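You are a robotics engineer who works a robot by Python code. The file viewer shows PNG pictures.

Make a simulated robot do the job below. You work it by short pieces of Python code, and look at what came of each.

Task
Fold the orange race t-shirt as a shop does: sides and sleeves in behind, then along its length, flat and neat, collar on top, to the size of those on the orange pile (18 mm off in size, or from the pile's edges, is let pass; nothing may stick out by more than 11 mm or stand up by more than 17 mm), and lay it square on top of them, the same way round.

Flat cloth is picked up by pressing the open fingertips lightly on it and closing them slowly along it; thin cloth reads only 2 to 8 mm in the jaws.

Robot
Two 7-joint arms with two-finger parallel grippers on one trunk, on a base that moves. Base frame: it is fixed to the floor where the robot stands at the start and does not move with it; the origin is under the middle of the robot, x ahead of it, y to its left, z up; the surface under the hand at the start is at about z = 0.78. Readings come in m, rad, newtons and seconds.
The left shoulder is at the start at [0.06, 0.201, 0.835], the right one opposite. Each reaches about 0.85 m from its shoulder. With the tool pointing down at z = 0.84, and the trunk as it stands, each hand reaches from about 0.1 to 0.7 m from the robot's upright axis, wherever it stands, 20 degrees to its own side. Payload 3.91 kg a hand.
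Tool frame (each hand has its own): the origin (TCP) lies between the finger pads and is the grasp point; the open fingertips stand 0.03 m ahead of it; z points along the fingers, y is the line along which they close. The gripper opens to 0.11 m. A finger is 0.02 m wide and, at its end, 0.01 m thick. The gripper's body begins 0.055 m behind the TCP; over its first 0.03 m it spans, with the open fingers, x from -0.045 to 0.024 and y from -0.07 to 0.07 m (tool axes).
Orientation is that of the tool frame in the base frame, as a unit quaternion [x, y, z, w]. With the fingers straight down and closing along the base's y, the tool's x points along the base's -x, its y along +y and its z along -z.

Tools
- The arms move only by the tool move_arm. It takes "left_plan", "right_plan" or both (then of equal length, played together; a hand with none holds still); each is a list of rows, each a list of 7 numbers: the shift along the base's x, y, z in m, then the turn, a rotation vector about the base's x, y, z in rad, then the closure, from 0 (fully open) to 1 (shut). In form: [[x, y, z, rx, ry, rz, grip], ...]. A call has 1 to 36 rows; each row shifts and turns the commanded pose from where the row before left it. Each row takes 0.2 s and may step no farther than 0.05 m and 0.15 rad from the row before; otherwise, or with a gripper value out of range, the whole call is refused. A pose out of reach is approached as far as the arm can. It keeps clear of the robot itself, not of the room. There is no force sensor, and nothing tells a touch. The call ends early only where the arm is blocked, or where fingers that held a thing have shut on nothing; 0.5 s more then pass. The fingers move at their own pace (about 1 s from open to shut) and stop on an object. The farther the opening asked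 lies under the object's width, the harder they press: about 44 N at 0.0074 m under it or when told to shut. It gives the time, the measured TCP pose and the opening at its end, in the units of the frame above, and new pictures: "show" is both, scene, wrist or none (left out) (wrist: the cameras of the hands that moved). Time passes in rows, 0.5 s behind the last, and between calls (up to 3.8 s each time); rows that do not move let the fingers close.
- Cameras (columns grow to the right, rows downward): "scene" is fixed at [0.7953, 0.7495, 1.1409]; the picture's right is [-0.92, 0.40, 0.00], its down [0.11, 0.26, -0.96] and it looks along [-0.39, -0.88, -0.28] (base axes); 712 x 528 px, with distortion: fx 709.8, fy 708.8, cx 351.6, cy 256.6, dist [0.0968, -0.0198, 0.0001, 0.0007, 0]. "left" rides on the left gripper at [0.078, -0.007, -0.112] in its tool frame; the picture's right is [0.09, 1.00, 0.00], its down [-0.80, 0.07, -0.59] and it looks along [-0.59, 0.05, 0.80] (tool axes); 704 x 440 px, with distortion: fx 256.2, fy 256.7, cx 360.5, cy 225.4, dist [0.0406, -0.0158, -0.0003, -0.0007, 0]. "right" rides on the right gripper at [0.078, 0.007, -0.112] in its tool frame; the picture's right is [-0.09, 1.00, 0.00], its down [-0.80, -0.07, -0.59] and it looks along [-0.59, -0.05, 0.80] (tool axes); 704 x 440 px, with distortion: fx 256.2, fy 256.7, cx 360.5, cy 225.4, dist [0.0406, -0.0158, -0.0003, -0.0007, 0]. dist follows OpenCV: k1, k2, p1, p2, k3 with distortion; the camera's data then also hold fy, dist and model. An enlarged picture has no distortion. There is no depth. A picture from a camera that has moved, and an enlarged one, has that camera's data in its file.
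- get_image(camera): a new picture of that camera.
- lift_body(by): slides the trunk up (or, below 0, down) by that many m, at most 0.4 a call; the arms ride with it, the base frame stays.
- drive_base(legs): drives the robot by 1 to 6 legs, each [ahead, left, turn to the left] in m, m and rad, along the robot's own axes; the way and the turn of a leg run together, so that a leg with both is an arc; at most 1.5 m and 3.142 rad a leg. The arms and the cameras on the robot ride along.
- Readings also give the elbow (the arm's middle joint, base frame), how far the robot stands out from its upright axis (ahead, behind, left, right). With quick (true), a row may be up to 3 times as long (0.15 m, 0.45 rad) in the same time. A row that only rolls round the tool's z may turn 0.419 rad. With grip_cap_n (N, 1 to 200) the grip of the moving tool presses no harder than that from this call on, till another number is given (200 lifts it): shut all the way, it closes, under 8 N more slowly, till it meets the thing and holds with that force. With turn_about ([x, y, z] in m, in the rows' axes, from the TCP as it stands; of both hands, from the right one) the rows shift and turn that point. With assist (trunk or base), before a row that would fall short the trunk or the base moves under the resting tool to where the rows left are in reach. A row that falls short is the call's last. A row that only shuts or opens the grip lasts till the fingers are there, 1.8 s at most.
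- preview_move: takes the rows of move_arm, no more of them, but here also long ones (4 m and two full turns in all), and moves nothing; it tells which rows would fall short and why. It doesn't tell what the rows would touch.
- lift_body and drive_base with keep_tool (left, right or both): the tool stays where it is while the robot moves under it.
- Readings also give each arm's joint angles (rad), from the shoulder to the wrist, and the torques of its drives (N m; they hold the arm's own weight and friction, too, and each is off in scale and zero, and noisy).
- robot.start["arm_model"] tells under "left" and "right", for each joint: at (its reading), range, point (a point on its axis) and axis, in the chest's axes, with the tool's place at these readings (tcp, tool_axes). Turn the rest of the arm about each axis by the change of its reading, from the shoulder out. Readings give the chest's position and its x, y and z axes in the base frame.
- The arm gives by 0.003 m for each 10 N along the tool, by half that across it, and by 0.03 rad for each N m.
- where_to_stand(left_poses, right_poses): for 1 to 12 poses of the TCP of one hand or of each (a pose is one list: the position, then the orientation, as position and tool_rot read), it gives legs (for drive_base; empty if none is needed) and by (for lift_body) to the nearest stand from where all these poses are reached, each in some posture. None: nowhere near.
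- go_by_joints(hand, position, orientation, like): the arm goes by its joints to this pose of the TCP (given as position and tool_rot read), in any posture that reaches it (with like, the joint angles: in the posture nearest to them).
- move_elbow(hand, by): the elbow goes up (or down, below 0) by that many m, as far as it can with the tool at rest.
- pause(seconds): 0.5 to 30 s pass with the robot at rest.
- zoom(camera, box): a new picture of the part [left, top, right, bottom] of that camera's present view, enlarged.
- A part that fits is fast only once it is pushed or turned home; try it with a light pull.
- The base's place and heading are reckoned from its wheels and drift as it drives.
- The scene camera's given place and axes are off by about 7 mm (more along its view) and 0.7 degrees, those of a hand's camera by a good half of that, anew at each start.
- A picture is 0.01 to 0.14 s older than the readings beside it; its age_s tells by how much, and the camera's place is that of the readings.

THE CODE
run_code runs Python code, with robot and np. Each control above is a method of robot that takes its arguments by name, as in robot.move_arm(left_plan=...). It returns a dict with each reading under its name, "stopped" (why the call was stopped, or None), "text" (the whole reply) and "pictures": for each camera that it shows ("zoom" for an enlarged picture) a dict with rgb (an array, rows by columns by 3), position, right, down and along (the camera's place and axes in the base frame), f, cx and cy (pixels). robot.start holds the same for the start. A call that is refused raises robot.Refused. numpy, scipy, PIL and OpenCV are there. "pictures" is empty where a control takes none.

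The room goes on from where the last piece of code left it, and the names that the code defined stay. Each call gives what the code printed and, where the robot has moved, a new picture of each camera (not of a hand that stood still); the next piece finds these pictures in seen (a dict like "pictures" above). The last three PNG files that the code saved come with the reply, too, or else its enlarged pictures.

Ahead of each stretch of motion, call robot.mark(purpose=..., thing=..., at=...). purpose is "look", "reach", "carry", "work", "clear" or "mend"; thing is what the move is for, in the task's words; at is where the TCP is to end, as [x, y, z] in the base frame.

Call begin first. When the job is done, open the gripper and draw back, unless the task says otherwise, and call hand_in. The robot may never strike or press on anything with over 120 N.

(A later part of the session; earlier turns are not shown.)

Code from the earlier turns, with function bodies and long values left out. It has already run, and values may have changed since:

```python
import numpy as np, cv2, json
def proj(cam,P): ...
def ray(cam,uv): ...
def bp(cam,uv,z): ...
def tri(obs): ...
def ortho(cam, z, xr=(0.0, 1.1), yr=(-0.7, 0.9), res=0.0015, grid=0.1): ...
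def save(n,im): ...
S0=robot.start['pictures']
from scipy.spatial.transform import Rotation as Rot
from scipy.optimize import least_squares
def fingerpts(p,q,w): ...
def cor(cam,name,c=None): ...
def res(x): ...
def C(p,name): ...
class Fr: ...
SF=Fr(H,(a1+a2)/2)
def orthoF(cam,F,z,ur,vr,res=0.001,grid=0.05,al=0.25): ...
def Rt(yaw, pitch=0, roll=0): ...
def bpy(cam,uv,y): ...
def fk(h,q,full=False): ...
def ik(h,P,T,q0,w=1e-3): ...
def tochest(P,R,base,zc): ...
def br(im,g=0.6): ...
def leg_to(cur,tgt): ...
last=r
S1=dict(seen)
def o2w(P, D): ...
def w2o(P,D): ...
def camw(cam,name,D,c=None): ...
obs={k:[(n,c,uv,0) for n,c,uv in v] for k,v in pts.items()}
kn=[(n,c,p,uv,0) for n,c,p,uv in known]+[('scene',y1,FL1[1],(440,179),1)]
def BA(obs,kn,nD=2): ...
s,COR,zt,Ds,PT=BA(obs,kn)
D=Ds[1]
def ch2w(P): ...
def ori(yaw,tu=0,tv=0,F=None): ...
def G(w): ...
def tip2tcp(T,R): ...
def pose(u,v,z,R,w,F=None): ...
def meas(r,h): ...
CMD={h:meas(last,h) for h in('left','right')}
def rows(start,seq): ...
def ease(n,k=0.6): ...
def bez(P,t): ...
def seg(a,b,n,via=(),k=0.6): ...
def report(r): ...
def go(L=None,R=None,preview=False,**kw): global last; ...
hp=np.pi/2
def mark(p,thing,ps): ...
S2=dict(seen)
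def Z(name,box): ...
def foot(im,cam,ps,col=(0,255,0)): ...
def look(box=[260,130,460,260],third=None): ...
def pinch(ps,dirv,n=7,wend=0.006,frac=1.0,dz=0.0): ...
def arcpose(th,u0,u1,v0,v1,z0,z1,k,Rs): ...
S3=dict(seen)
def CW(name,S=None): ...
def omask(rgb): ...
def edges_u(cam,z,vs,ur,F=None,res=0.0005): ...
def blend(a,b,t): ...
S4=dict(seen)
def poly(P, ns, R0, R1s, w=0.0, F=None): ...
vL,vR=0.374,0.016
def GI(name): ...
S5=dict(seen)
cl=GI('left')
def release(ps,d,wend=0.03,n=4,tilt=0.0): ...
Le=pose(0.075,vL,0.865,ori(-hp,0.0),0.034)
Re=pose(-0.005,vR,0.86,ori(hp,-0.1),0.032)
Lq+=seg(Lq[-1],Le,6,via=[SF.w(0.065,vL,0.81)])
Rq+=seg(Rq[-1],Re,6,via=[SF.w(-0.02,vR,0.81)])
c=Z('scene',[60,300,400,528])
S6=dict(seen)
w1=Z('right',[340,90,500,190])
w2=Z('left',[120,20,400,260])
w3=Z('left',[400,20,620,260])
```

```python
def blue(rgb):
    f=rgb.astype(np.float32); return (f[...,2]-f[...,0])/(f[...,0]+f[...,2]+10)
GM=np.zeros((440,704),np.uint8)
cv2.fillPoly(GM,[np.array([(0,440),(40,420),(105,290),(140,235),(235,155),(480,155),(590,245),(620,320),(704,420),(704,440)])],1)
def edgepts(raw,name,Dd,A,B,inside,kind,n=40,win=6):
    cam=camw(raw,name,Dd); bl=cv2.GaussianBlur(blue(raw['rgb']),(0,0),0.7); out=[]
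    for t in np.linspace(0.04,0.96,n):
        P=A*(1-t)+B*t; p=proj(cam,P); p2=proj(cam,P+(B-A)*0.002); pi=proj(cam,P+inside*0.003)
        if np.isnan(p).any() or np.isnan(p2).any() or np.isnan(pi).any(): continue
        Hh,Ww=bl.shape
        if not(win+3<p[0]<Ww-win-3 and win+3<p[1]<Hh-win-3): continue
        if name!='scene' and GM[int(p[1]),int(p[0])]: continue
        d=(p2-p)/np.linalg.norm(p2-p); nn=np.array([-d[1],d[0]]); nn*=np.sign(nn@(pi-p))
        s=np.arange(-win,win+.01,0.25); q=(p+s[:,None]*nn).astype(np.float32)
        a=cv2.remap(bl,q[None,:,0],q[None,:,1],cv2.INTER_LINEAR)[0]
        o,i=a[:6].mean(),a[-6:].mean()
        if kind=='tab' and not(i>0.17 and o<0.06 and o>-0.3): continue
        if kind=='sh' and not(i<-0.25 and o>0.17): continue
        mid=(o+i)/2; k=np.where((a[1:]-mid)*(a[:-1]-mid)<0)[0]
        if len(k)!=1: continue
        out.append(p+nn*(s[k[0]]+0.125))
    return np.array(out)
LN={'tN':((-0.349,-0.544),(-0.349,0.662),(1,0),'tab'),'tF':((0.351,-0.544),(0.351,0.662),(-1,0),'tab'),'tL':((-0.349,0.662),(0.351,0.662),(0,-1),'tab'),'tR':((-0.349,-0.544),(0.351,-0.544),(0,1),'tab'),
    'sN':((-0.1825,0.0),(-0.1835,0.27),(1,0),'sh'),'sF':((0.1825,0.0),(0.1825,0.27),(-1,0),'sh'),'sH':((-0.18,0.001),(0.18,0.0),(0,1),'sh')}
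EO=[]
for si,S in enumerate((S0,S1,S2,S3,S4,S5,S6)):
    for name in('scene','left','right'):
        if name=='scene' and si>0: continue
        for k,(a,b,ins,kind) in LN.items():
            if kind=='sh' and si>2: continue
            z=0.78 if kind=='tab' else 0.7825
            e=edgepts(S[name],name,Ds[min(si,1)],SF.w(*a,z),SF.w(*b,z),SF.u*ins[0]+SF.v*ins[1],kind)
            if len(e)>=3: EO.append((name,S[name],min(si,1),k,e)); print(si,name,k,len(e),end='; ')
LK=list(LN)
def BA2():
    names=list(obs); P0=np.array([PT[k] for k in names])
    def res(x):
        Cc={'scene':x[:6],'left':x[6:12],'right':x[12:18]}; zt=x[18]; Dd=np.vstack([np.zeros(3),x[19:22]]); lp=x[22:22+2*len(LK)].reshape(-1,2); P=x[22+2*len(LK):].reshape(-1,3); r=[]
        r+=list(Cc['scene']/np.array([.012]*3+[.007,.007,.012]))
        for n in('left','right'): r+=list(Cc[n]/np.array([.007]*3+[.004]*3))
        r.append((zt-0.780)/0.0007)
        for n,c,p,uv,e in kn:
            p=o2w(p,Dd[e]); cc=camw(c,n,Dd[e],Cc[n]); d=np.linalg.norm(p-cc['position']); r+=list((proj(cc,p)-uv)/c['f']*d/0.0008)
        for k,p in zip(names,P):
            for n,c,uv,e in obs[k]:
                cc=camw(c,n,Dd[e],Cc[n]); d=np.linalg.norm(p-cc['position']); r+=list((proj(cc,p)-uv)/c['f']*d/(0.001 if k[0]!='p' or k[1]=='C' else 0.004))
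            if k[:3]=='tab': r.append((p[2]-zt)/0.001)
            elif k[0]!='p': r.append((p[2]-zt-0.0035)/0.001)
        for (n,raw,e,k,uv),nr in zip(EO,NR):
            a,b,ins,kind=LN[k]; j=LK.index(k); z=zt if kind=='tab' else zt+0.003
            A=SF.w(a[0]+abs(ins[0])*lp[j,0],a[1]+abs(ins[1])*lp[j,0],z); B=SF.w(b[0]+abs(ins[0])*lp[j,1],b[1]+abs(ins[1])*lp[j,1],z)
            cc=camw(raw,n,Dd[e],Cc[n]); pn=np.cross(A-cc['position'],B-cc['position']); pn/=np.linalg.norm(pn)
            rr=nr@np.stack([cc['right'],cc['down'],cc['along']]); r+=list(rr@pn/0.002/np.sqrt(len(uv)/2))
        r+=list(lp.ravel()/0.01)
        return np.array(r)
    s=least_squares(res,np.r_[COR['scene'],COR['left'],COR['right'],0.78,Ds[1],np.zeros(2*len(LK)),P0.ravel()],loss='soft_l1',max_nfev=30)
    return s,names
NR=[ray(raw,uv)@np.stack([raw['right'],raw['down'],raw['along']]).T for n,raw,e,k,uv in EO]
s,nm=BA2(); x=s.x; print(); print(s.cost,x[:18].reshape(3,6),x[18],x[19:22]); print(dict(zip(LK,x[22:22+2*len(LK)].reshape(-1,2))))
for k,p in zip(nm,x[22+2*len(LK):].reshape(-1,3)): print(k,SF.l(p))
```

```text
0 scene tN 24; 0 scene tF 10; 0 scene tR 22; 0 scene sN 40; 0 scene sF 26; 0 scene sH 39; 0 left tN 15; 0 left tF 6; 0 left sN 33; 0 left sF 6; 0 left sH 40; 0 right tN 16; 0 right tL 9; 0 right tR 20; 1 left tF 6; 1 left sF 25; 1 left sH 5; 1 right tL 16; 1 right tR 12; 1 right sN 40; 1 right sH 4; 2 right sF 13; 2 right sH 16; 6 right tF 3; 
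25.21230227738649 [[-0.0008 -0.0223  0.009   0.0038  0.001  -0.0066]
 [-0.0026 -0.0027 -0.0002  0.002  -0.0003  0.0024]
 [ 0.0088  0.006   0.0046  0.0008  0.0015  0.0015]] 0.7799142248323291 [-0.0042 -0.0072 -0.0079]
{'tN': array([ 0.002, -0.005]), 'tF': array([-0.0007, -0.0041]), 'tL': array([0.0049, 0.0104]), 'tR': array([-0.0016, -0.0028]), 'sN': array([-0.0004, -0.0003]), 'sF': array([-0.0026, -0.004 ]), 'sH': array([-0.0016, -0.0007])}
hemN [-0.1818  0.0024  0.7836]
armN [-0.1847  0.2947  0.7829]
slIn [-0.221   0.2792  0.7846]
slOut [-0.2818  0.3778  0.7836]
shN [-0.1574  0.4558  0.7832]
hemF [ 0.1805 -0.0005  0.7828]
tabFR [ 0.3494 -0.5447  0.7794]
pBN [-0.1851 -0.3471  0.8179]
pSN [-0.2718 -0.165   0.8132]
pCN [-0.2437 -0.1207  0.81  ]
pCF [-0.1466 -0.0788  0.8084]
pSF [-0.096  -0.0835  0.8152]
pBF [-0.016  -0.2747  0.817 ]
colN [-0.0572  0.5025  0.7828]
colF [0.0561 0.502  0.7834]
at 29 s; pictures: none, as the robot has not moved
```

```python
GM=np.zeros((440,704),np.uint8)
cv2.fillPoly(GM,[np.array([(10,440),(105,310),(110,290),(140,235),(235,160),(475,160),(585,245),(610,310),(600,345),(655,440)])],1)
def edgepts(raw,name,Dd,A,B,inside,kind,n=40,win=5):
    cam=camw(raw,name,Dd); bl=cv2.GaussianBlur(blue(raw['rgb']),(0,0),0.7); out=[]
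    for t in np.linspace(0.04,0.96,n):
        P=A*(1-t)+B*t; p=proj(cam,P); p2=proj(cam,P+(B-A)*0.002); pi=proj(cam,P+inside*0.003)
        if np.isnan(p).any() or np.isnan(p2).any() or np.isnan(pi).any(): continue
        Hh,Ww=bl.shape
        if not(win+3<p[0]<Ww-win-3 and win+3<p[1]<Hh-win-3): continue
        if name!='scene' and GM[int(p[1]),int(p[0])]: continue
        d=(p2-p)/np.linalg.norm(p2-p); nn=np.array([-d[1],d[0]]); nn*=np.sign(nn@(pi-p))
        s=np.arange(-win,win+.01,0.25); q=(p+s[:,None]*nn).astype(np.float32)
        a=cv2.remap(bl,q[None,:,0],q[None,:,1],cv2.INTER_LINEAR)[0]
        o,i=a[:4].mean(),a[-4:].mean()
        if kind=='tab' and not(i>0.15 and i-o>0.07 and o>-0.3): continue
        if kind=='sh' and not(i<-0.15 and o>0.1): continue
        mid=(o+i)/2; k=np.where((a[1:]-mid)*(a[:-1]-mid)<0)[0]
        if len(k)!=1: continue
        out.append(p+nn*(s[k[0]]+0.125))
    return np.array(out)
EO=[]
for si,S in enumerate((S0,S1,S2,S3,S4,S5,S6)):
    for name in('scene','left','right'):
        if name=='scene' and si>0: continue
        for k,(a,b,ins,kind) in LN.items():
            if kind=='sh' and si>2: continue
            z=0.78 if kind=='tab' else 0.7825
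            e=edgepts(S[name],name,Ds[min(si,1)],SF.w(*a,z),SF.w(*b,z),SF.u*ins[0]+SF.v*ins[1],kind)
            if len(e)>=3:
                EO.append((name,S[name],min(si,1),k,e)); m=SF.l(bp(camw(S[name],name,Ds[min(si,1)]),e,z)); j=0 if ins[0] else 1
                print(si,name,k,len(e),np.round(m[[0,-1]][:,:2],4).tolist())
```

```text
0 scene tN 31 [[-0.3465, -0.4918], [-0.3487, 0.3579]]
0 scene tF 10 [[0.3514, -0.4965], [0.3507, -0.2392]]
0 scene tR 27 [[-0.3216, -0.549], [0.3245, -0.5489]]
0 scene sN 40 [[-0.1817, 0.011], [-0.1826, 0.2593]]
0 scene sF 26 [[0.1831, 0.01], [0.1823, 0.1702]]
0 scene sH 39 [[-0.1572, -0.0077], [0.1682, -0.0076]]
0 left tN 16 [[-0.3515, 0.188], [-0.3532, 0.6122]]
0 left tF 6 [[0.3516, -0.1546], [0.3504, -0.012]]
0 left sN 34 [[-0.1824, 0.0107], [-0.1831, 0.221]]
0 left sF 7 [[0.1803, 0.0113], [0.1794, 0.0496]]
0 left sH 40 [[-0.1633, -0.0024], [0.1669, -0.0015]]
0 right tN 16 [[-0.3489, -0.0975], [-0.3507, 0.3282]]
0 right tL 12 [[-0.1029, 0.67], [0.0809, 0.6712]]
0 right tR 20 [[-0.023, -0.545], [0.3245, -0.5455]]
0 right sN 3 [[-0.184, 0.2461], [-0.1841, 0.2589]]
1 left tF 8 [[0.3505, -0.154], [0.3487, 0.0459]]
1 left tL 6 [[-0.1388, 0.6668], [-0.056, 0.6672]]
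1 left sF 26 [[0.1809, 0.0118], [0.1802, 0.1711]]
1 left sH 6 [[0.1256, -0.0036], [0.1684, -0.0038]]
1 right tL 18 [[0.0473, 0.6695], [0.3323, 0.672]]
1 right tR 13 [[0.0434, -0.5459], [0.2436, -0.548]]
1 right sN 40 [[-0.1824, 0.0108], [-0.1836, 0.2592]]
1 right sH 4 [[-0.1652, -0.0009], [-0.1399, -0.0004]]
2 left sF 17 [[0.1739, 0.0574], [0.1743, 0.1573]]
2 right tN 4 [[-0.3489, -0.0122], [-0.3472, 0.1005]]
2 right sF 13 [[0.1789, 0.1294], [0.1779, 0.2044]]
2 right sH 20 [[-0.1656, 0.0002], [0.0553, 0.0004]]
3 left tN 7 [[-0.3484, 0.2442], [-0.348, 0.4434]]
3 left tF 5 [[0.3453, 0.0499], [0.3456, 0.1626]]
3 right tN 7 [[-0.3471, -0.0411], [-0.3466, 0.1287]]
4 left tN 8 [[-0.3494, 0.1014], [-0.3487, 0.301]]
4 right tN 7 [[-0.3483, -0.0407], [-0.3459, 0.1284]]
5 left tN 7 [[-0.3487, 0.1304], [-0.3487, 0.301]]
5 right tN 6 [[-0.3483, -0.0407], [-0.3453, 0.128]]
6 left tN 6 [[-0.3458, 0.0196], [-0.3454, 0.1614]]
6 right tN 4 [[-0.3456, 0.128], [-0.3502, 0.2449]]
6 right tF 4 [[0.3476, 0.1279], [0.3471, 0.2123]]
at 29 s; pictures: none, as the robot has not moved
```

```python
COR={'scene':x[:6],'left':x[6:12],'right':x[12:18]}; D=x[19:22].copy(); Dold=Ds[1].copy()
CMD={h:(o2w(w2o(CMD[h][0],Dold),D),Rot.from_euler('z',D[2]-Dold[2])*CMD[h][1],CMD[h][2]) for h in CMD}
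print(SF.l(bp(camw(S6['left'],'left',D),[(584,153),(478,238),(447,227)],0.784)), SF.l(bp(camw(S6['right'],'right',D),[(117,155)],0.783)))
def ori2(yaw,pitch,F=None): return Rt((F or SF).a+yaw,pitch)
def cpose(u,v,z,R,w,F=None):   # (u,v,z) is the low edge of the fingertips
    xs=R.apply([1,0,0]); return ((F or SF).w(u,v,z)+0.01*xs*np.sign(xs[2]),R,w)
RL=ori2(0,0.62); yR=np.radians(65); RR=ori2(yR,0.35)
cR=np.array([np.sin(yR),-np.cos(yR)])
QR=np.array([0.1715,0.008])-0.017*cR; print(QR)
Lh=cpose(0.249,0.371,0.797,RL,0.034); Rh=cpose(*QR,0.797,RR,0.032)
go([Lh,cpose(0.249,0.371,0.779,RL,0.034),cpose(0.10,0.371,0.92,RL,0),cpose(-0.05,0.371,0.80,RL,0)],
   [Rh,cpose(*QR,0.779,RR,0.032),pose(0.09,0.025,0.83,ori(hp,0.3,0.25),0),pose(0.05,0.025,0.80,ori(hp,0.5,0.15),0)],preview=True)
base=[*o2w([*last['robot x, y, heading'][:2],0],D)[:2],last['robot x, y, heading'][2]+D[2]]
for hn,ps in(('left',cpose(0.249,0.371,0.779,RL,0.034)),('right',cpose(*QR,0.779,RR,0.032))):
    P,T=tochest(tip2tcp(ps[0],ps[1]),ps[1],base,0.8344); print(ik(hn,P,T,np.array(last[hn+'_joint angles'])))
```

```text
[[0.2698 0.3823 0.784 ]
 [0.2139 0.281  0.784 ]
 [0.1758 0.2929 0.784 ]] [[ 0.1758 -0.0001  0.783 ]]
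[0.1561 0.0152]
left_plan 4 max step 0.205 1.664
right_plan 4 max step 0.169 0.580
every row is in reach
(array([-0.167 ,  1.1316, -0.1496,  0.5194, -0.2903,  0.9176,  0.1345]), np.float64(1.3323611541926734e-05))
(array([ 0.0157,  1.1179,  0.1697,  0.3705, -0.1912,  1.5136, -1.1091]), np.float64(1.4531368992766731e-05))
at 29 s; pictures: scene
```

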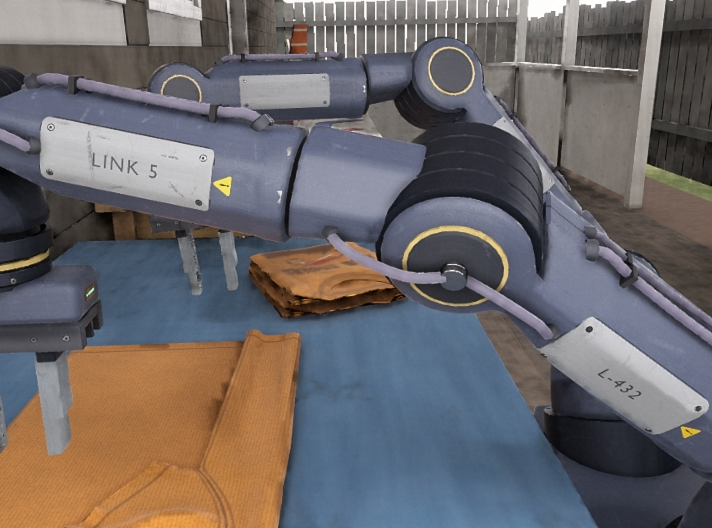

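```python
RL=ori2(0,0.57)
QR=QR+np.array([-0.001,0.001])
Lh=cpose(0.247,0.372,0.797,RL,0.034); Rh=cpose(*QR,0.797,RR,0.032)
La=seg(CMD['left'],Lh,14,via=[SF.w(0.19,0.372,0.85)],k=0.4); Ra=seg(CMD['right'],Rh,14,via=[SF.w(0.10,0.016,0.85)],k=0.4)
go(La,Ra,preview=True)
mark('reach','far sleeve and hem corner of the orange race t-shirt',Lh)
r=go(La,Ra)
def footc(hn,zc=0.783,box=[260,110,460,240],nm='z1'):
    c=Z(hn,box); im=c['rgb'].copy(); T,R,w=meas(last,hn)
    xs=R.apply([1,0,0]); zlow=T[2]-0.01*abs(xs[2])
    foot(im,c,(T,R,w),(255,0,0)); foot(im,c,(T-np.array([0,0,zlow-zc]),R,w)); save(nm,im); return c
x1=footc('left'); x2=footc('right',nm='z2')
```

```text
left_plan 14 max step 0.015 0.141
right_plan 14 max step 0.015 0.050
every row is in reach
left_plan 14 max step 0.015 0.141
right_plan 14 max step 0.015 0.050
left tip [0.2553 0.372  0.8026] err [-0.0002  0.      0.0002] rot err 0.002 w 0.0335 q [-0.147, 1.194, -0.045, 0.304, -0.367, 1.115, 0.108] tau [-7.22, -20.31, 1.05, -6.96, -0.04, -0.66, 0.08]
right tip [0.1582 0.0248 0.8024] err [-0.0008  0.0001  0.0019] rot err 0.004 w 0.0323 q [-0.012, 1.138, 0.136, 0.258, -0.161, 1.6, -1.114] tau [-7.41, -18.64, 1.37, -5.76, 0.37, -0.2, 0.0]
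stopped None chest [0.1925, 0.2996, 0.8344] t 33.5
at 34 s; pictures: scene, right, left, z1.png, z2.png
```

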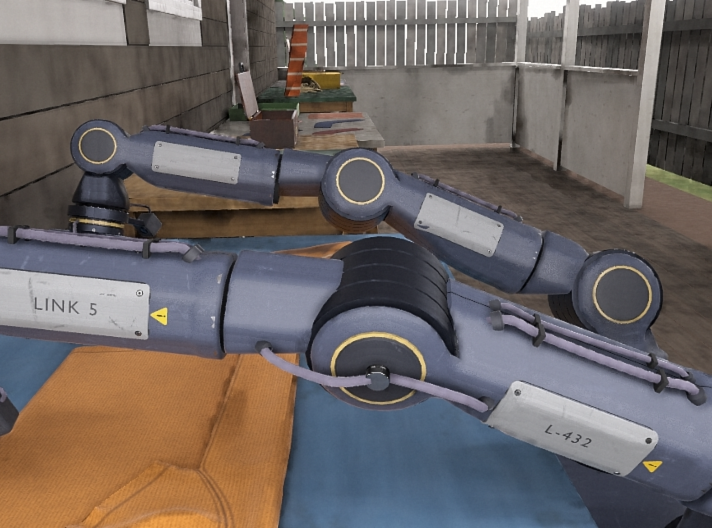

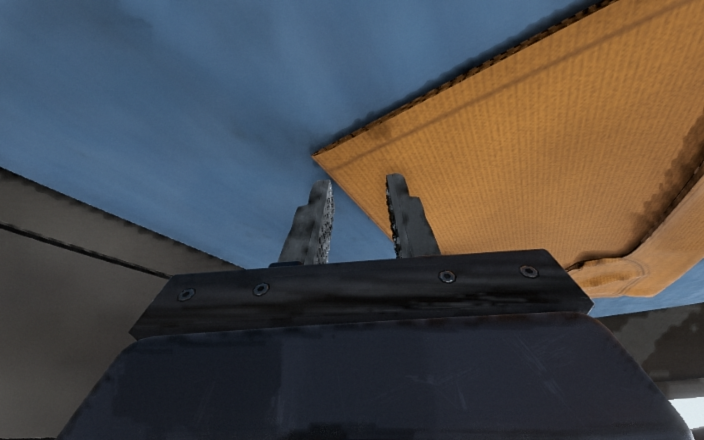

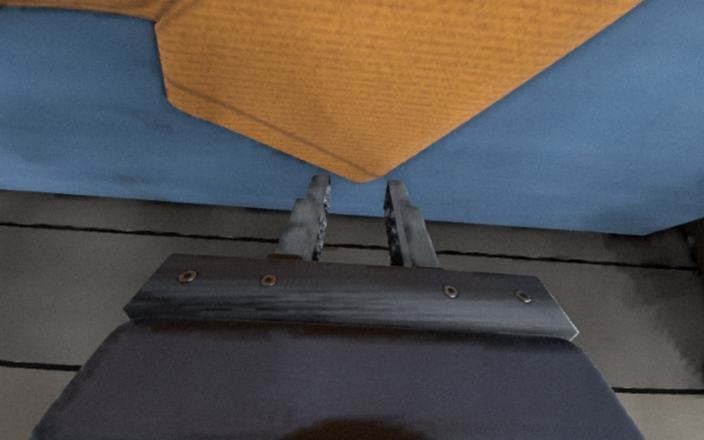

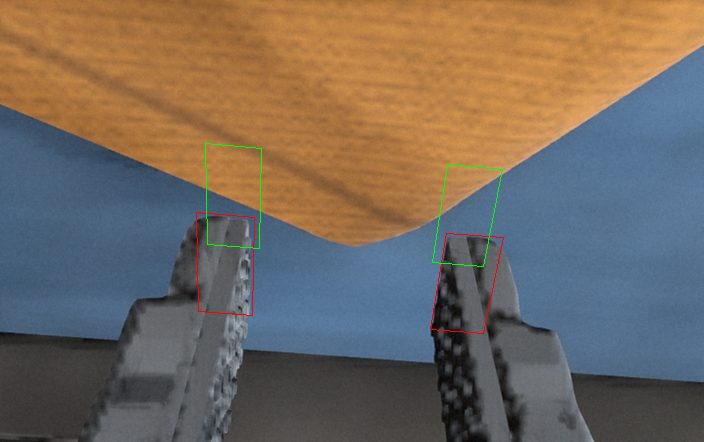

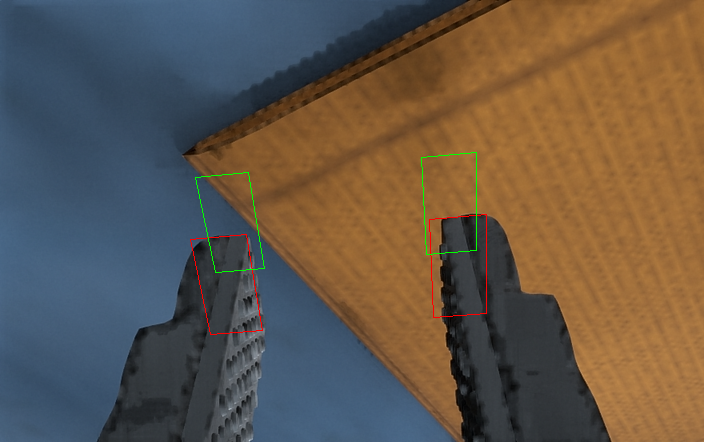

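```python
QR=QR-0.002*cR
L1=cpose(0.245,0.3725,0.7790,RL,0.034); R1=cpose(*QR,0.7785,RR,0.032)
mark('reach','far sleeve and hem corner of the orange race t-shirt',L1)
r=go(seg(CMD['left'],L1,4,k=1),seg(CMD['right'],R1,4,k=1))
x1,x2=look(box=[260,110,460,240])
```

```text
left_plan 4 max step 0.006 0.000
right_plan 4 max step 0.006 0.000
left tip [0.2532 0.3721 0.7875] err [-0.0002 -0.0004  0.0031] rot err 0.007 w 0.0335 q [-0.143, 1.161, -0.052, 0.422, -0.372, 1.028, 0.134] tau [-5.39, -17.56, 0.86, -4.23, -0.08, 0.08, 0.12]
right tip [0.1557 0.0256 0.7857] err [-0.0016  0.      0.0037] rot err 0.004 w 0.0322 q [0.007, 1.094, 0.14, 0.4, -0.157, 1.501, -1.112] tau [-5.93, -16.56, 1.18, -3.94, 0.07, 0.18, -0.05]
stopped None chest [0.1921, 0.2997, 0.8347] t 34.6
at 35 s; pictures: scene, right, left, z1.png, z2.png
```

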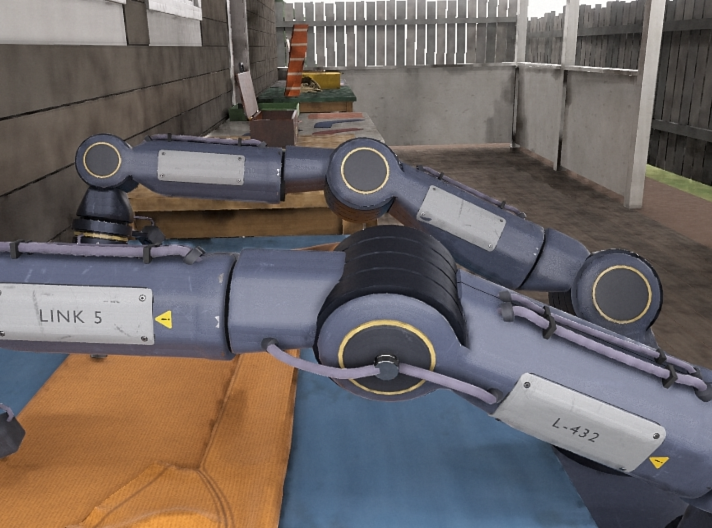

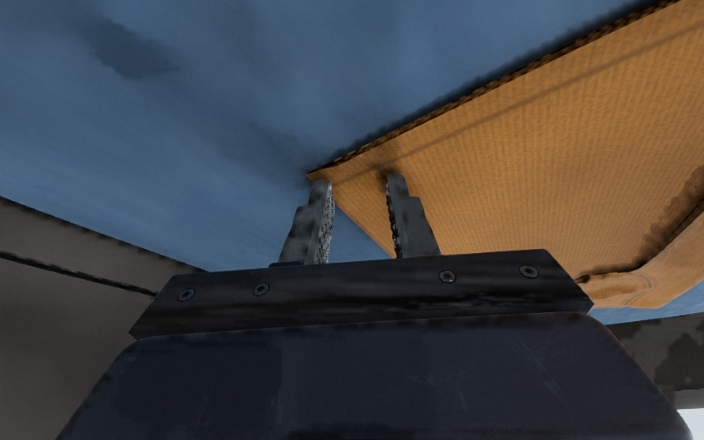

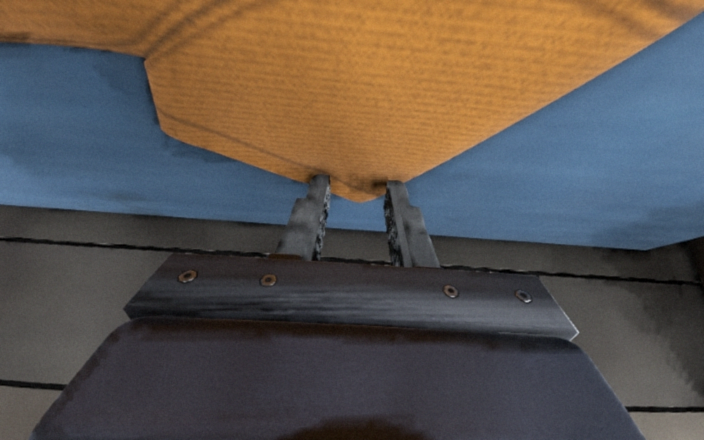

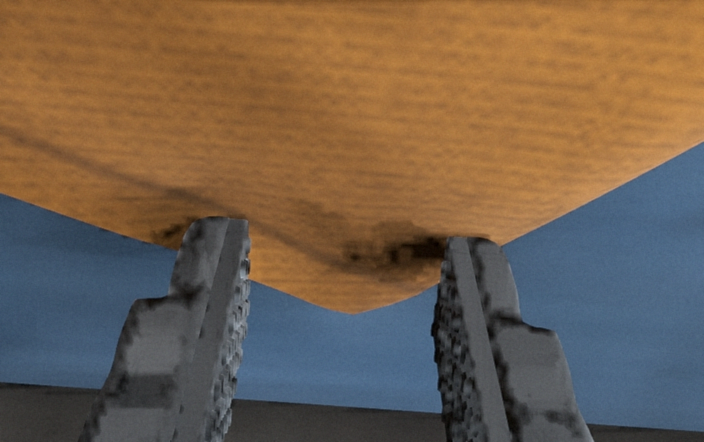

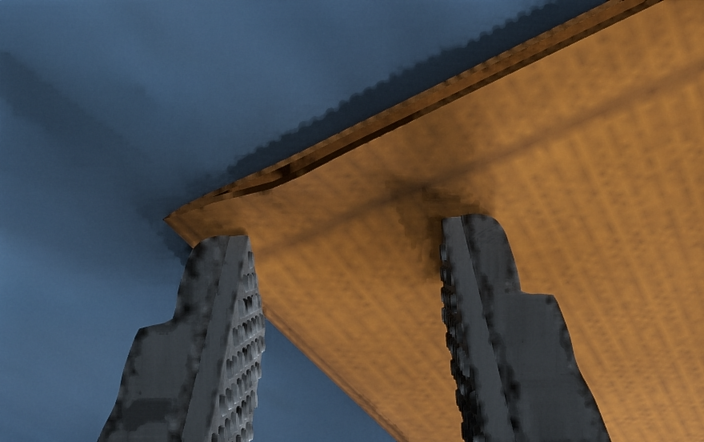

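```python
def pinch(ps,dirv,n=7,wend=0.006,frac=1.0,dz=0.0):
    T,R,w=ps; dirv=np.asarray(dirv,float); out=[]; sh=(w-wend)/2*frac
    for i in range(1,n+3):
        ww=w+(wend-w)*i/n if i<=n else 0.0
        t=np.clip(i/n,0,1)
        out.append((T+dirv*sh*t+np.array([0,0,dz*min(1,i/2)]),R,ww))
    return out
Lp=pinch(CMD['left'],-SF.v,frac=0.3,dz=0.0007); Rp=pinch(CMD['right'],-(cR[0]*SF.u+cR[1]*SF.v),dz=0.0007)
mark('work','pinch the far side of the orange race t-shirt',Lp[-1])
r=go(Lp,Rp)
x1,x2=look(box=[260,110,460,240])
print(edges_u(GI('scene'),0.785,[0.06,0.1,0.15,0.2,0.25,0.3,0.33],(-0.25,0.25)))
```

```text
left_plan 9 max step 0.001 0.000
right_plan 9 max step 0.002 0.000
left tip [0.253  0.3683 0.7875] err [-0.0004 -0.      0.0024] rot err 0.005 w 0.0026 q [-0.147, 1.169, -0.052, 0.405, -0.37, 1.04, 0.131] tau [-5.56, -17.38, 0.93, -5.22, -0.11, -0.27, 0.09]
right tip [0.1438 0.0314 0.7858] err [-0.0016  0.0004  0.0032] rot err 0.011 w 0.0016 q [0.01, 1.016, 0.143, 0.56, -0.154, 1.417, -1.093] tau [-6.24, -15.44, 1.3, -4.72, 0.03, -0.05, -0.04]
stopped None chest [0.1919, 0.2998, 0.8345] t 37.3
[(0.06, [(-0.158, '+'), (-0.1505, '-'), (-0.084, '+'), (0.171, '-')]), (0.1, [(-0.105, '+'), (0.174, '-')]), (0.15, [(-0.2315, '+'), (-0.181, '-'), (-0.1045, '+'), (0.1765, '-')]), (0.2, [(-0.1045, '+'), (0.1555, '-')]), (0.25, [(-0.104, '+')]), (0.3, [(-0.1015, '+')]), (0.33, [(-0.1, '+')])]
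at 37 s; pictures: scene, right, left, z1.png, z2.png
```

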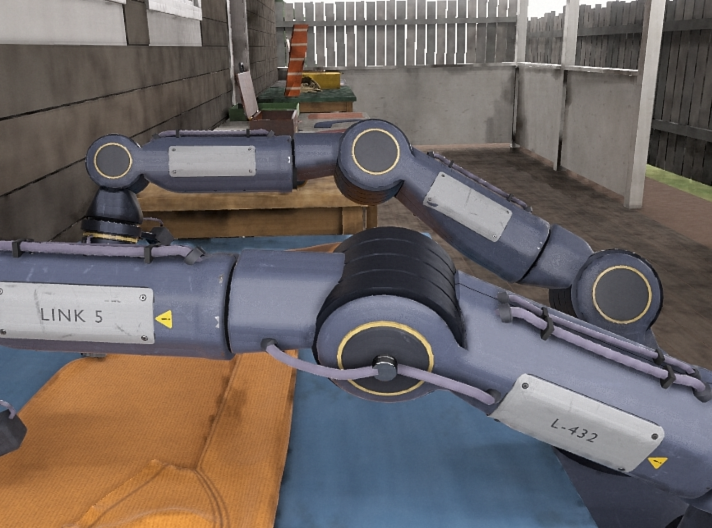

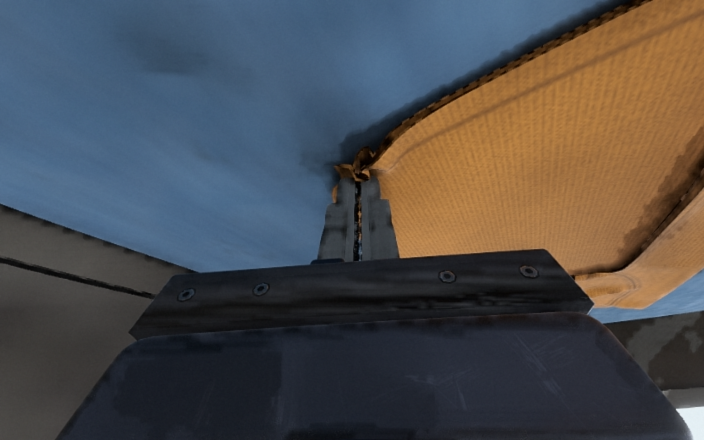

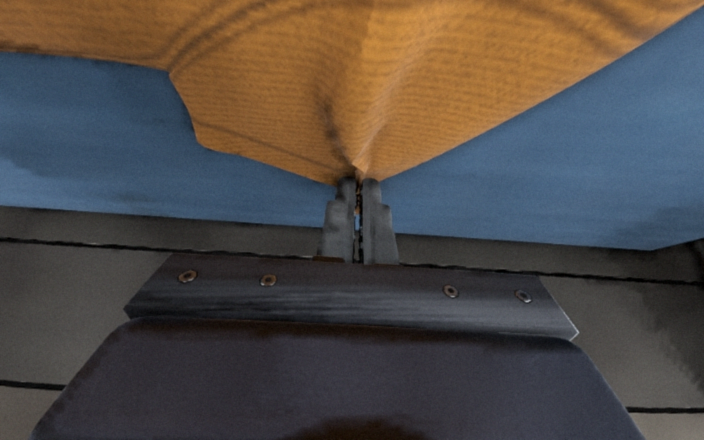

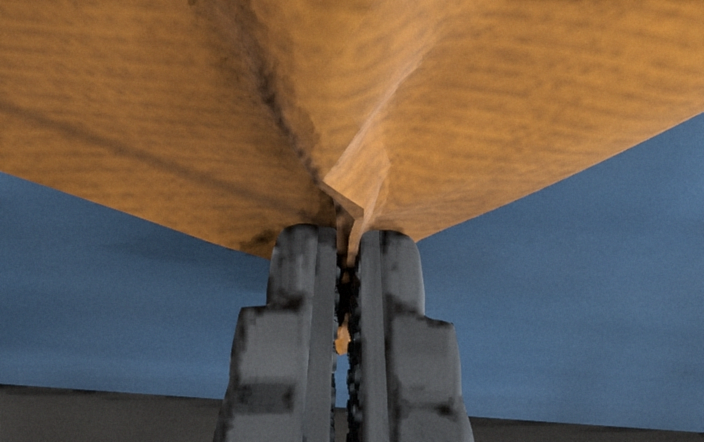

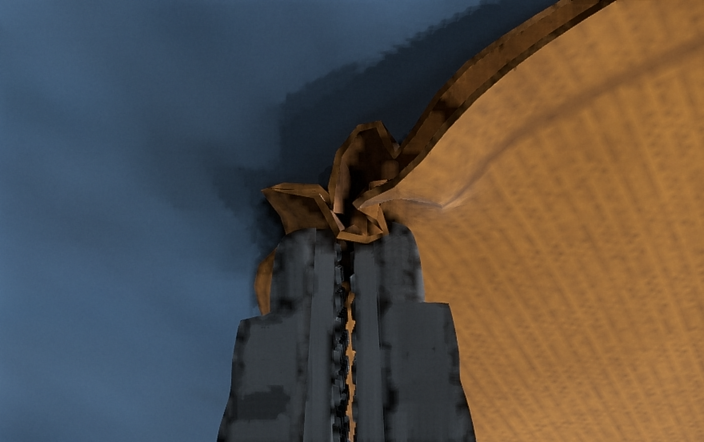

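```python
def cseq(P,ns,R0,Rs,w=0.0,F=None,off=0.008):
    # like poly, but the points are the held spot near the camera-side edge of the fingertips
    return [(T-off*R.apply([1,0,0]),R,w) for T,R,w in poly(P,ns,R0,Rs,w,F)]
def held(hn,off=0.008,F=None): T,R,w=CMD[hn]; return tuple((F or SF).l(T+off*R.apply([1,0,0])))
print(held('left'),held('right'))
vL,vR=0.369,0.024
Lq=cseq([held('left'),(0.235,vL,0.797),(0.115,vL,0.908),(0.095,vL,0.916)],[2,7,2],CMD['left'][1],[RL,ori2(0,0.6),ori2(0,0.6)])
Rq=cseq([held('right'),(0.138,vR,0.788),(0.100,vR,0.820),(0.093,vR,0.823)],[2,7,2],CMD['right'][1],[RR,ori(np.radians(85),0.28,0.26),ori(np.radians(87),0.3,0.25)])
mark('work','fold the far side and sleeve of the orange race t-shirt',cpose(-0.05,vL,0.803,ori2(0,0.6),0))
r=go(Lq,Rq)
x1,x2=look(box=[230,60,490,240])
```

```text
(np.float64(0.24668380195032463), np.float64(0.36829999999999996), np.float64(0.780779264097468)) (np.float64(0.14229214294088768), np.float64(0.024226505984869046), np.float64(0.779885795614911))
left_plan 11 max step 0.023 0.004
right_plan 11 max step 0.008 0.057
left tip [0.1019 0.3686 0.9203] err [ 0.0003 -0.0004 -0.0002] rot err 0.003 w 0.0025 q [-0.349, 0.525, -0.127, 1.18, -0.454, 0.948, 0.321] tau [-4.34, -12.69, 2.21, -7.11, -0.16, -0.6, 0.08]
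right tip [0.0919 0.0318 0.8263] err [-0.0012  0.0001  0.0012] rot err 0.006 w 0.0016 q [0.009, 0.674, 0.183, 1.091, -0.262, 1.108, -1.368] tau [-6.09, -15.12, 2.85, -6.16, 0.15, -0.51, -0.06]
stopped None chest [0.192, 0.2998, 0.8344] t 40.6
at 41 s; pictures: scene, right, left, z1.png, z2.png
```

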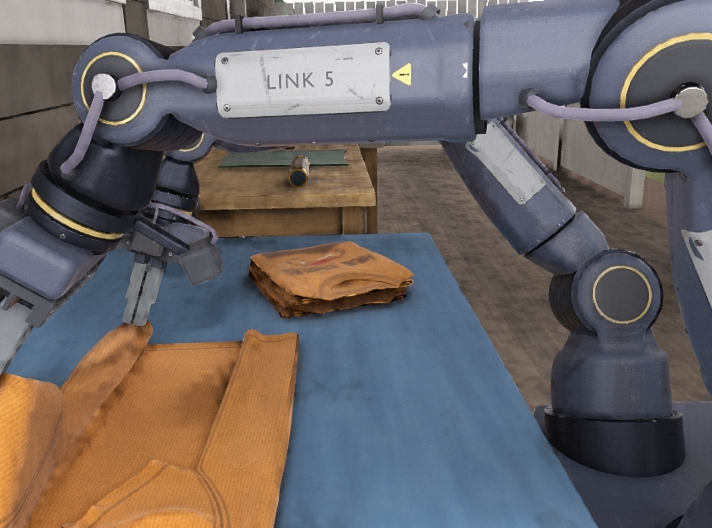

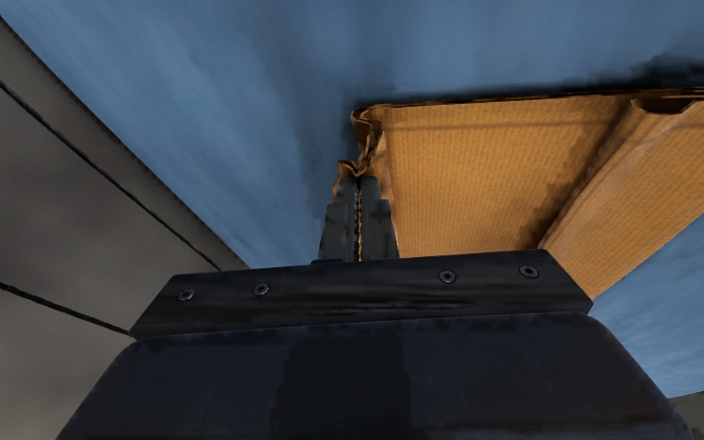

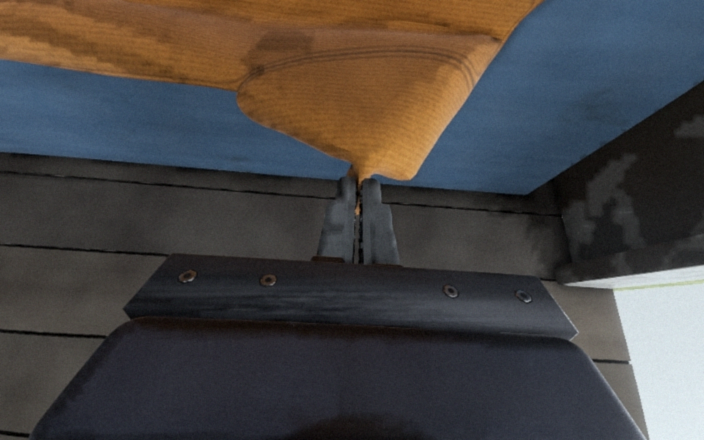

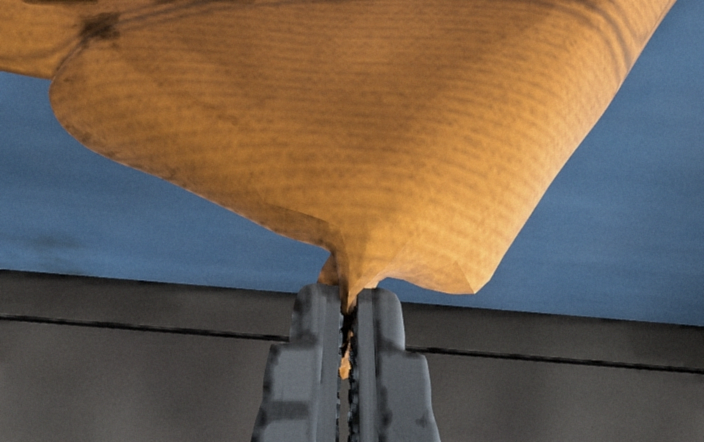

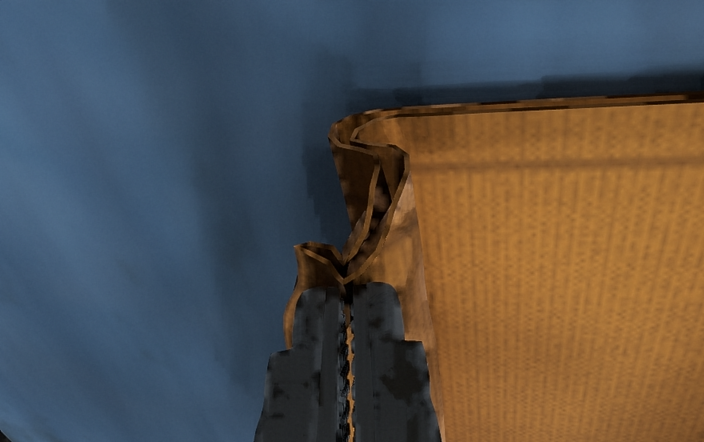

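```python
Lq=cseq([held('left'),(0.070,vL,0.910),(-0.030,vL,0.812),(-0.042,vL,0.805)],[2,8,2],CMD['left'][1],[ori2(0,0.6)]*3)
Rq=cseq([held('right'),(0.085,vR,0.823),(0.054,0.021,0.801),(0.046,0.021,0.797)],[2,8,2],CMD['right'][1],[ori(np.radians(88),0.32,0.24),ori(hp,0.48,0.16),ori(hp,0.5,0.15)])
r=go(Lq,Rq)
cs=GI('scene'); cl=GI('left'); cr=GI('right')
print(edges_u(cs,0.786,[0.0,0.03,0.06,0.1,0.15,0.2,0.25,0.3,0.33],(-0.15,0.2)))
print(edges_u(cl,0.788,[0.2,0.25,0.3,0.34,0.4,0.43,0.45,0.47],(0.03,0.2)))
print(edges_u(cr,0.786,[0.01,0.03,0.05],(-0.15,0.2)))
c=Z('scene',[0,300,340,528]); save('z1',c['rgb'])
c=Z('right',[230,60,490,240]); save('z2',c['rgb'])
```

```text
left_plan 12 max step 0.018 0.000
right_plan 12 max step 0.005 0.023
left tip [-0.0354  0.3691  0.8096] err [-0.      0.0001  0.0001] rot err 0.004 w 0.0025 q [-0.503, 0.251, -0.269, 1.943, -0.757, 0.545, 0.728] tau [-3.31, -7.78, 1.79, -5.83, -0.32, -0.59, 0.14]
right tip [0.0451 0.0294 0.7996] err [-0.0007  0.0005  0.0014] rot err 0.008 w 0.0016 q [-0.051, 0.459, 0.101, 1.583, -0.442, 0.663, -1.244] tau [-4.74, -12.23, 2.61, -5.92, -0.13, -0.68, -0.02]
stopped None chest [0.1915, 0.3, 0.8344] t 43.7
[(0.0, [(-0.057, '+'), (-0.0455, '-'), (-0.044, '+'), (-0.0355, '-'), (-0.0285, '+'), (-0.022, '-'), (-0.0085, '+'), (0.0395, '-'), (0.0485, '+'), (0.0895, '-')]), (0.03, [(-0.0675, '+'), (-0.054, '-'), (-0.041, '+'), (-0.0375, '-'), (-0.0095, '+'), (0.088, '-')]), (0.06, [(-0.0825, '+'), (-0.067, '-'), (-0.0055, '+'), (0.086, '-')]), (0.1, [(-0.1095, '+'), (-0.0905, '-'), (-0.002, '+'), (0.084, '-')]), (0.15, [(-0.01, '+'), (0.081, '-')]), (0.2, [(-0.033, '+'), (0.079, '-')]), (0.25, [(-0.031, '+'), (0.077, '-')]), (0.3, [(-0.1015, '+'), (-0.0545, '-'), (-0.022, '+'), (0.077, '-')]), (0.33, [(-0.1005, '+'),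 (-0.045, '-'), (-0.0185, '+'), (0.077, '-')])]
[(0.2, [(0.086, '-')]), (0.25, [(0.0805, '-')]), (0.3, [(0.093, '-')]), (0.34, [(0.0855, '-')]), (0.4, [(0.0365, '-')]), (0.43, [(0.1015, '-')]), (0.45, [(0.098, '-')]), (0.47, [(0.0935, '-')])]
[(0.01, [(0.0945, '-')]), (0.03, [(-0.1075, '+'), (0.038, '-'), (0.0505, '+'), (0.0935, '-')]), (0.05, [(-0.107, '+'), (0.0305, '-'), (0.051, '+'), (0.0555, '-'), (0.0725, '+'), (0.092, '-')])]
at 44 s; pictures: scene, right, left, z1.png, z2.png
```

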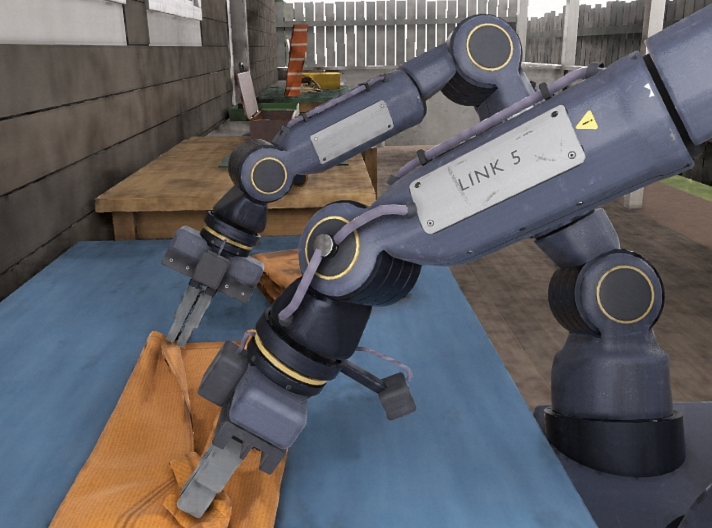

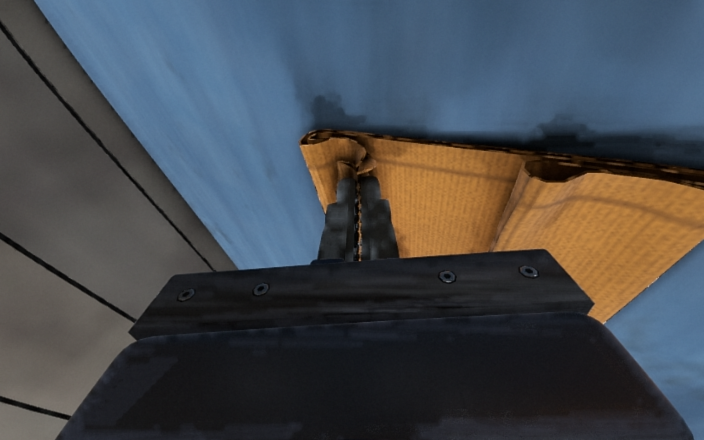

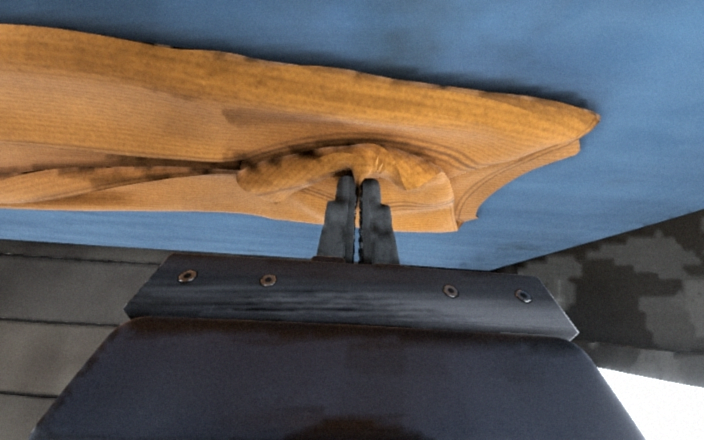

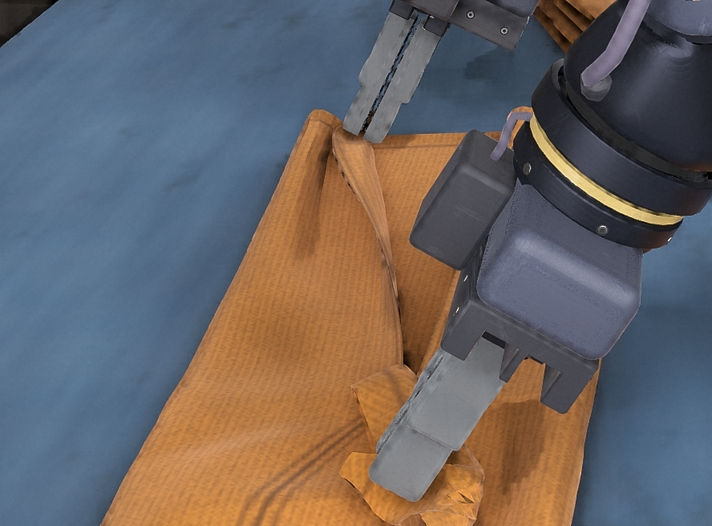

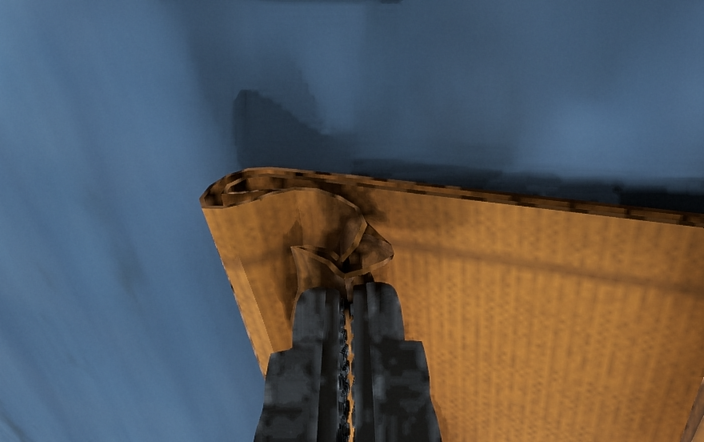

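```python
S7=dict(seen)
save('z1',orthoF(cl,SF,0.790,(-0.13,0.15),(0.1,0.55),res=0.0006,grid=0.02,al=0.15))
c=Z('left',[200,80,620,280]); save('z2',c['rgb'])
c=Z('scene',[120,420,280,528]); save('z3',c['rgb'])
```

```text
at 44 s; pictures: z1.png, z2.png, z3.png
```

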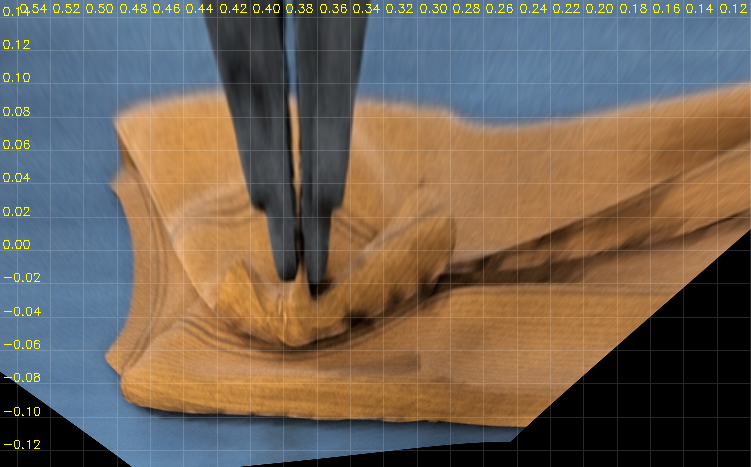

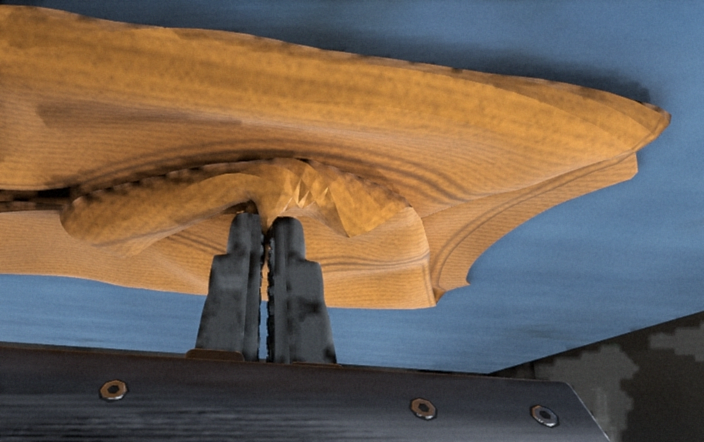

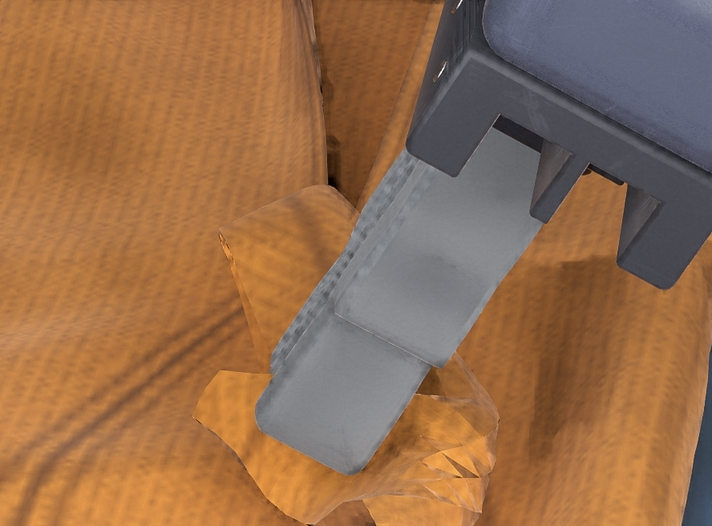

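```python
PL=[held('left'),(-0.028,vL,0.824),(0.070,vL,0.926),(0.090,vL,0.929),(0.107,vL,0.915),(0.090,vL,0.902),(0.000,vL,0.812),(-0.008,vL,0.807)]
PR=[held('right'),(0.051,0.021,0.803),(0.083,0.022,0.828),(0.091,0.022,0.830),(0.098,0.022,0.826),(0.091,0.022,0.822),(0.057,0.020,0.800),(0.052,0.020,0.797)]
ns=[2,6,1,1,2,7,2]
Lq=cseq(PL,ns,CMD['left'][1],[ori2(0,a) for a in(0.6,0.62,0.62,0.62,0.64,0.72,0.73)])
Rq=cseq(PR,ns,CMD['right'][1],[ori(hp,a,0.15) for a in(0.49,0.42,0.42,0.42,0.43,0.54,0.55)])
go(Lq,Rq,preview=True)
mark('mend','far side fold of the orange race t-shirt',Lq[-1])
r=go(Lq,Rq)
cs=GI('scene'); cl=GI('left'); cr=GI('right')
print(edges_u(cs,0.787,[0.0,0.03,0.06,0.1,0.15,0.2,0.25,0.3,0.33],(0.05,0.2)))
print(edges_u(cr,0.788,[0.01,0.03,0.05],(-0.15,0.2)))
c=Z('scene',[0,300,340,528]); save('z1',c['rgb'])
save('z2',orthoF(cl,SF,0.790,(-0.13,0.15),(0.1,0.55),res=0.0006,grid=0.02,al=0.15))
```

```text
left_plan 21 max step 0.023 0.011
right_plan 21 max step 0.008 0.016
every row is in reach
left_plan 21 max step 0.023 0.011
right_plan 21 max step 0.008 0.016
left tip [-0.0018  0.3685  0.8131] err [ 0.0003 -0.0005  0.0008] rot err 0.004 w 0.0025 q [-0.6, 0.314, -0.421, 1.936, -0.906, 0.37, 0.871] tau [-2.78, -7.93, 1.97, -6.09, -0.12, -0.52, 0.06]
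right tip [0.0515 0.0289 0.7991] err [-0.0002  0.001   0.0009] rot err 0.009 w 0.0016 q [-0.058, 0.459, 0.086, 1.606, -0.469, 0.597, -1.218] tau [-5.11, -12.35, 2.64, -6.01, -0.13, -0.71, -0.04]
stopped None chest [0.1914, 0.3, 0.8344] t 48.2
[(0.0, [(0.0565, '+'), (0.097, '-')]), (0.03, [(0.098, '-')]), (0.06, [(0.098, '-')]), (0.1, [(0.0975, '-')]), (0.15, [(0.097, '-')]), (0.2, [(0.097, '-')]), (0.25, [(0.096, '-')]), (0.3, [(0.0945, '-')]), (0.33, [(0.0945, '-')])]
[(0.01, [(0.054, '-'), (0.0565, '+'), (0.0985, '-')]), (0.03, [(0.043, '-'), (0.054, '+'), (0.065, '-'), (0.0655, '+'), (0.098, '-')]), (0.05, [(-0.106, '+'), (-0.0565, '-'), (-0.0465, '+'), (0.036, '-'), (0.057, '+'), (0.0615, '-'), (0.079, '+'), (0.0985, '-')])]
at 48 s; pictures: scene, right, left, z1.png, z2.png
```

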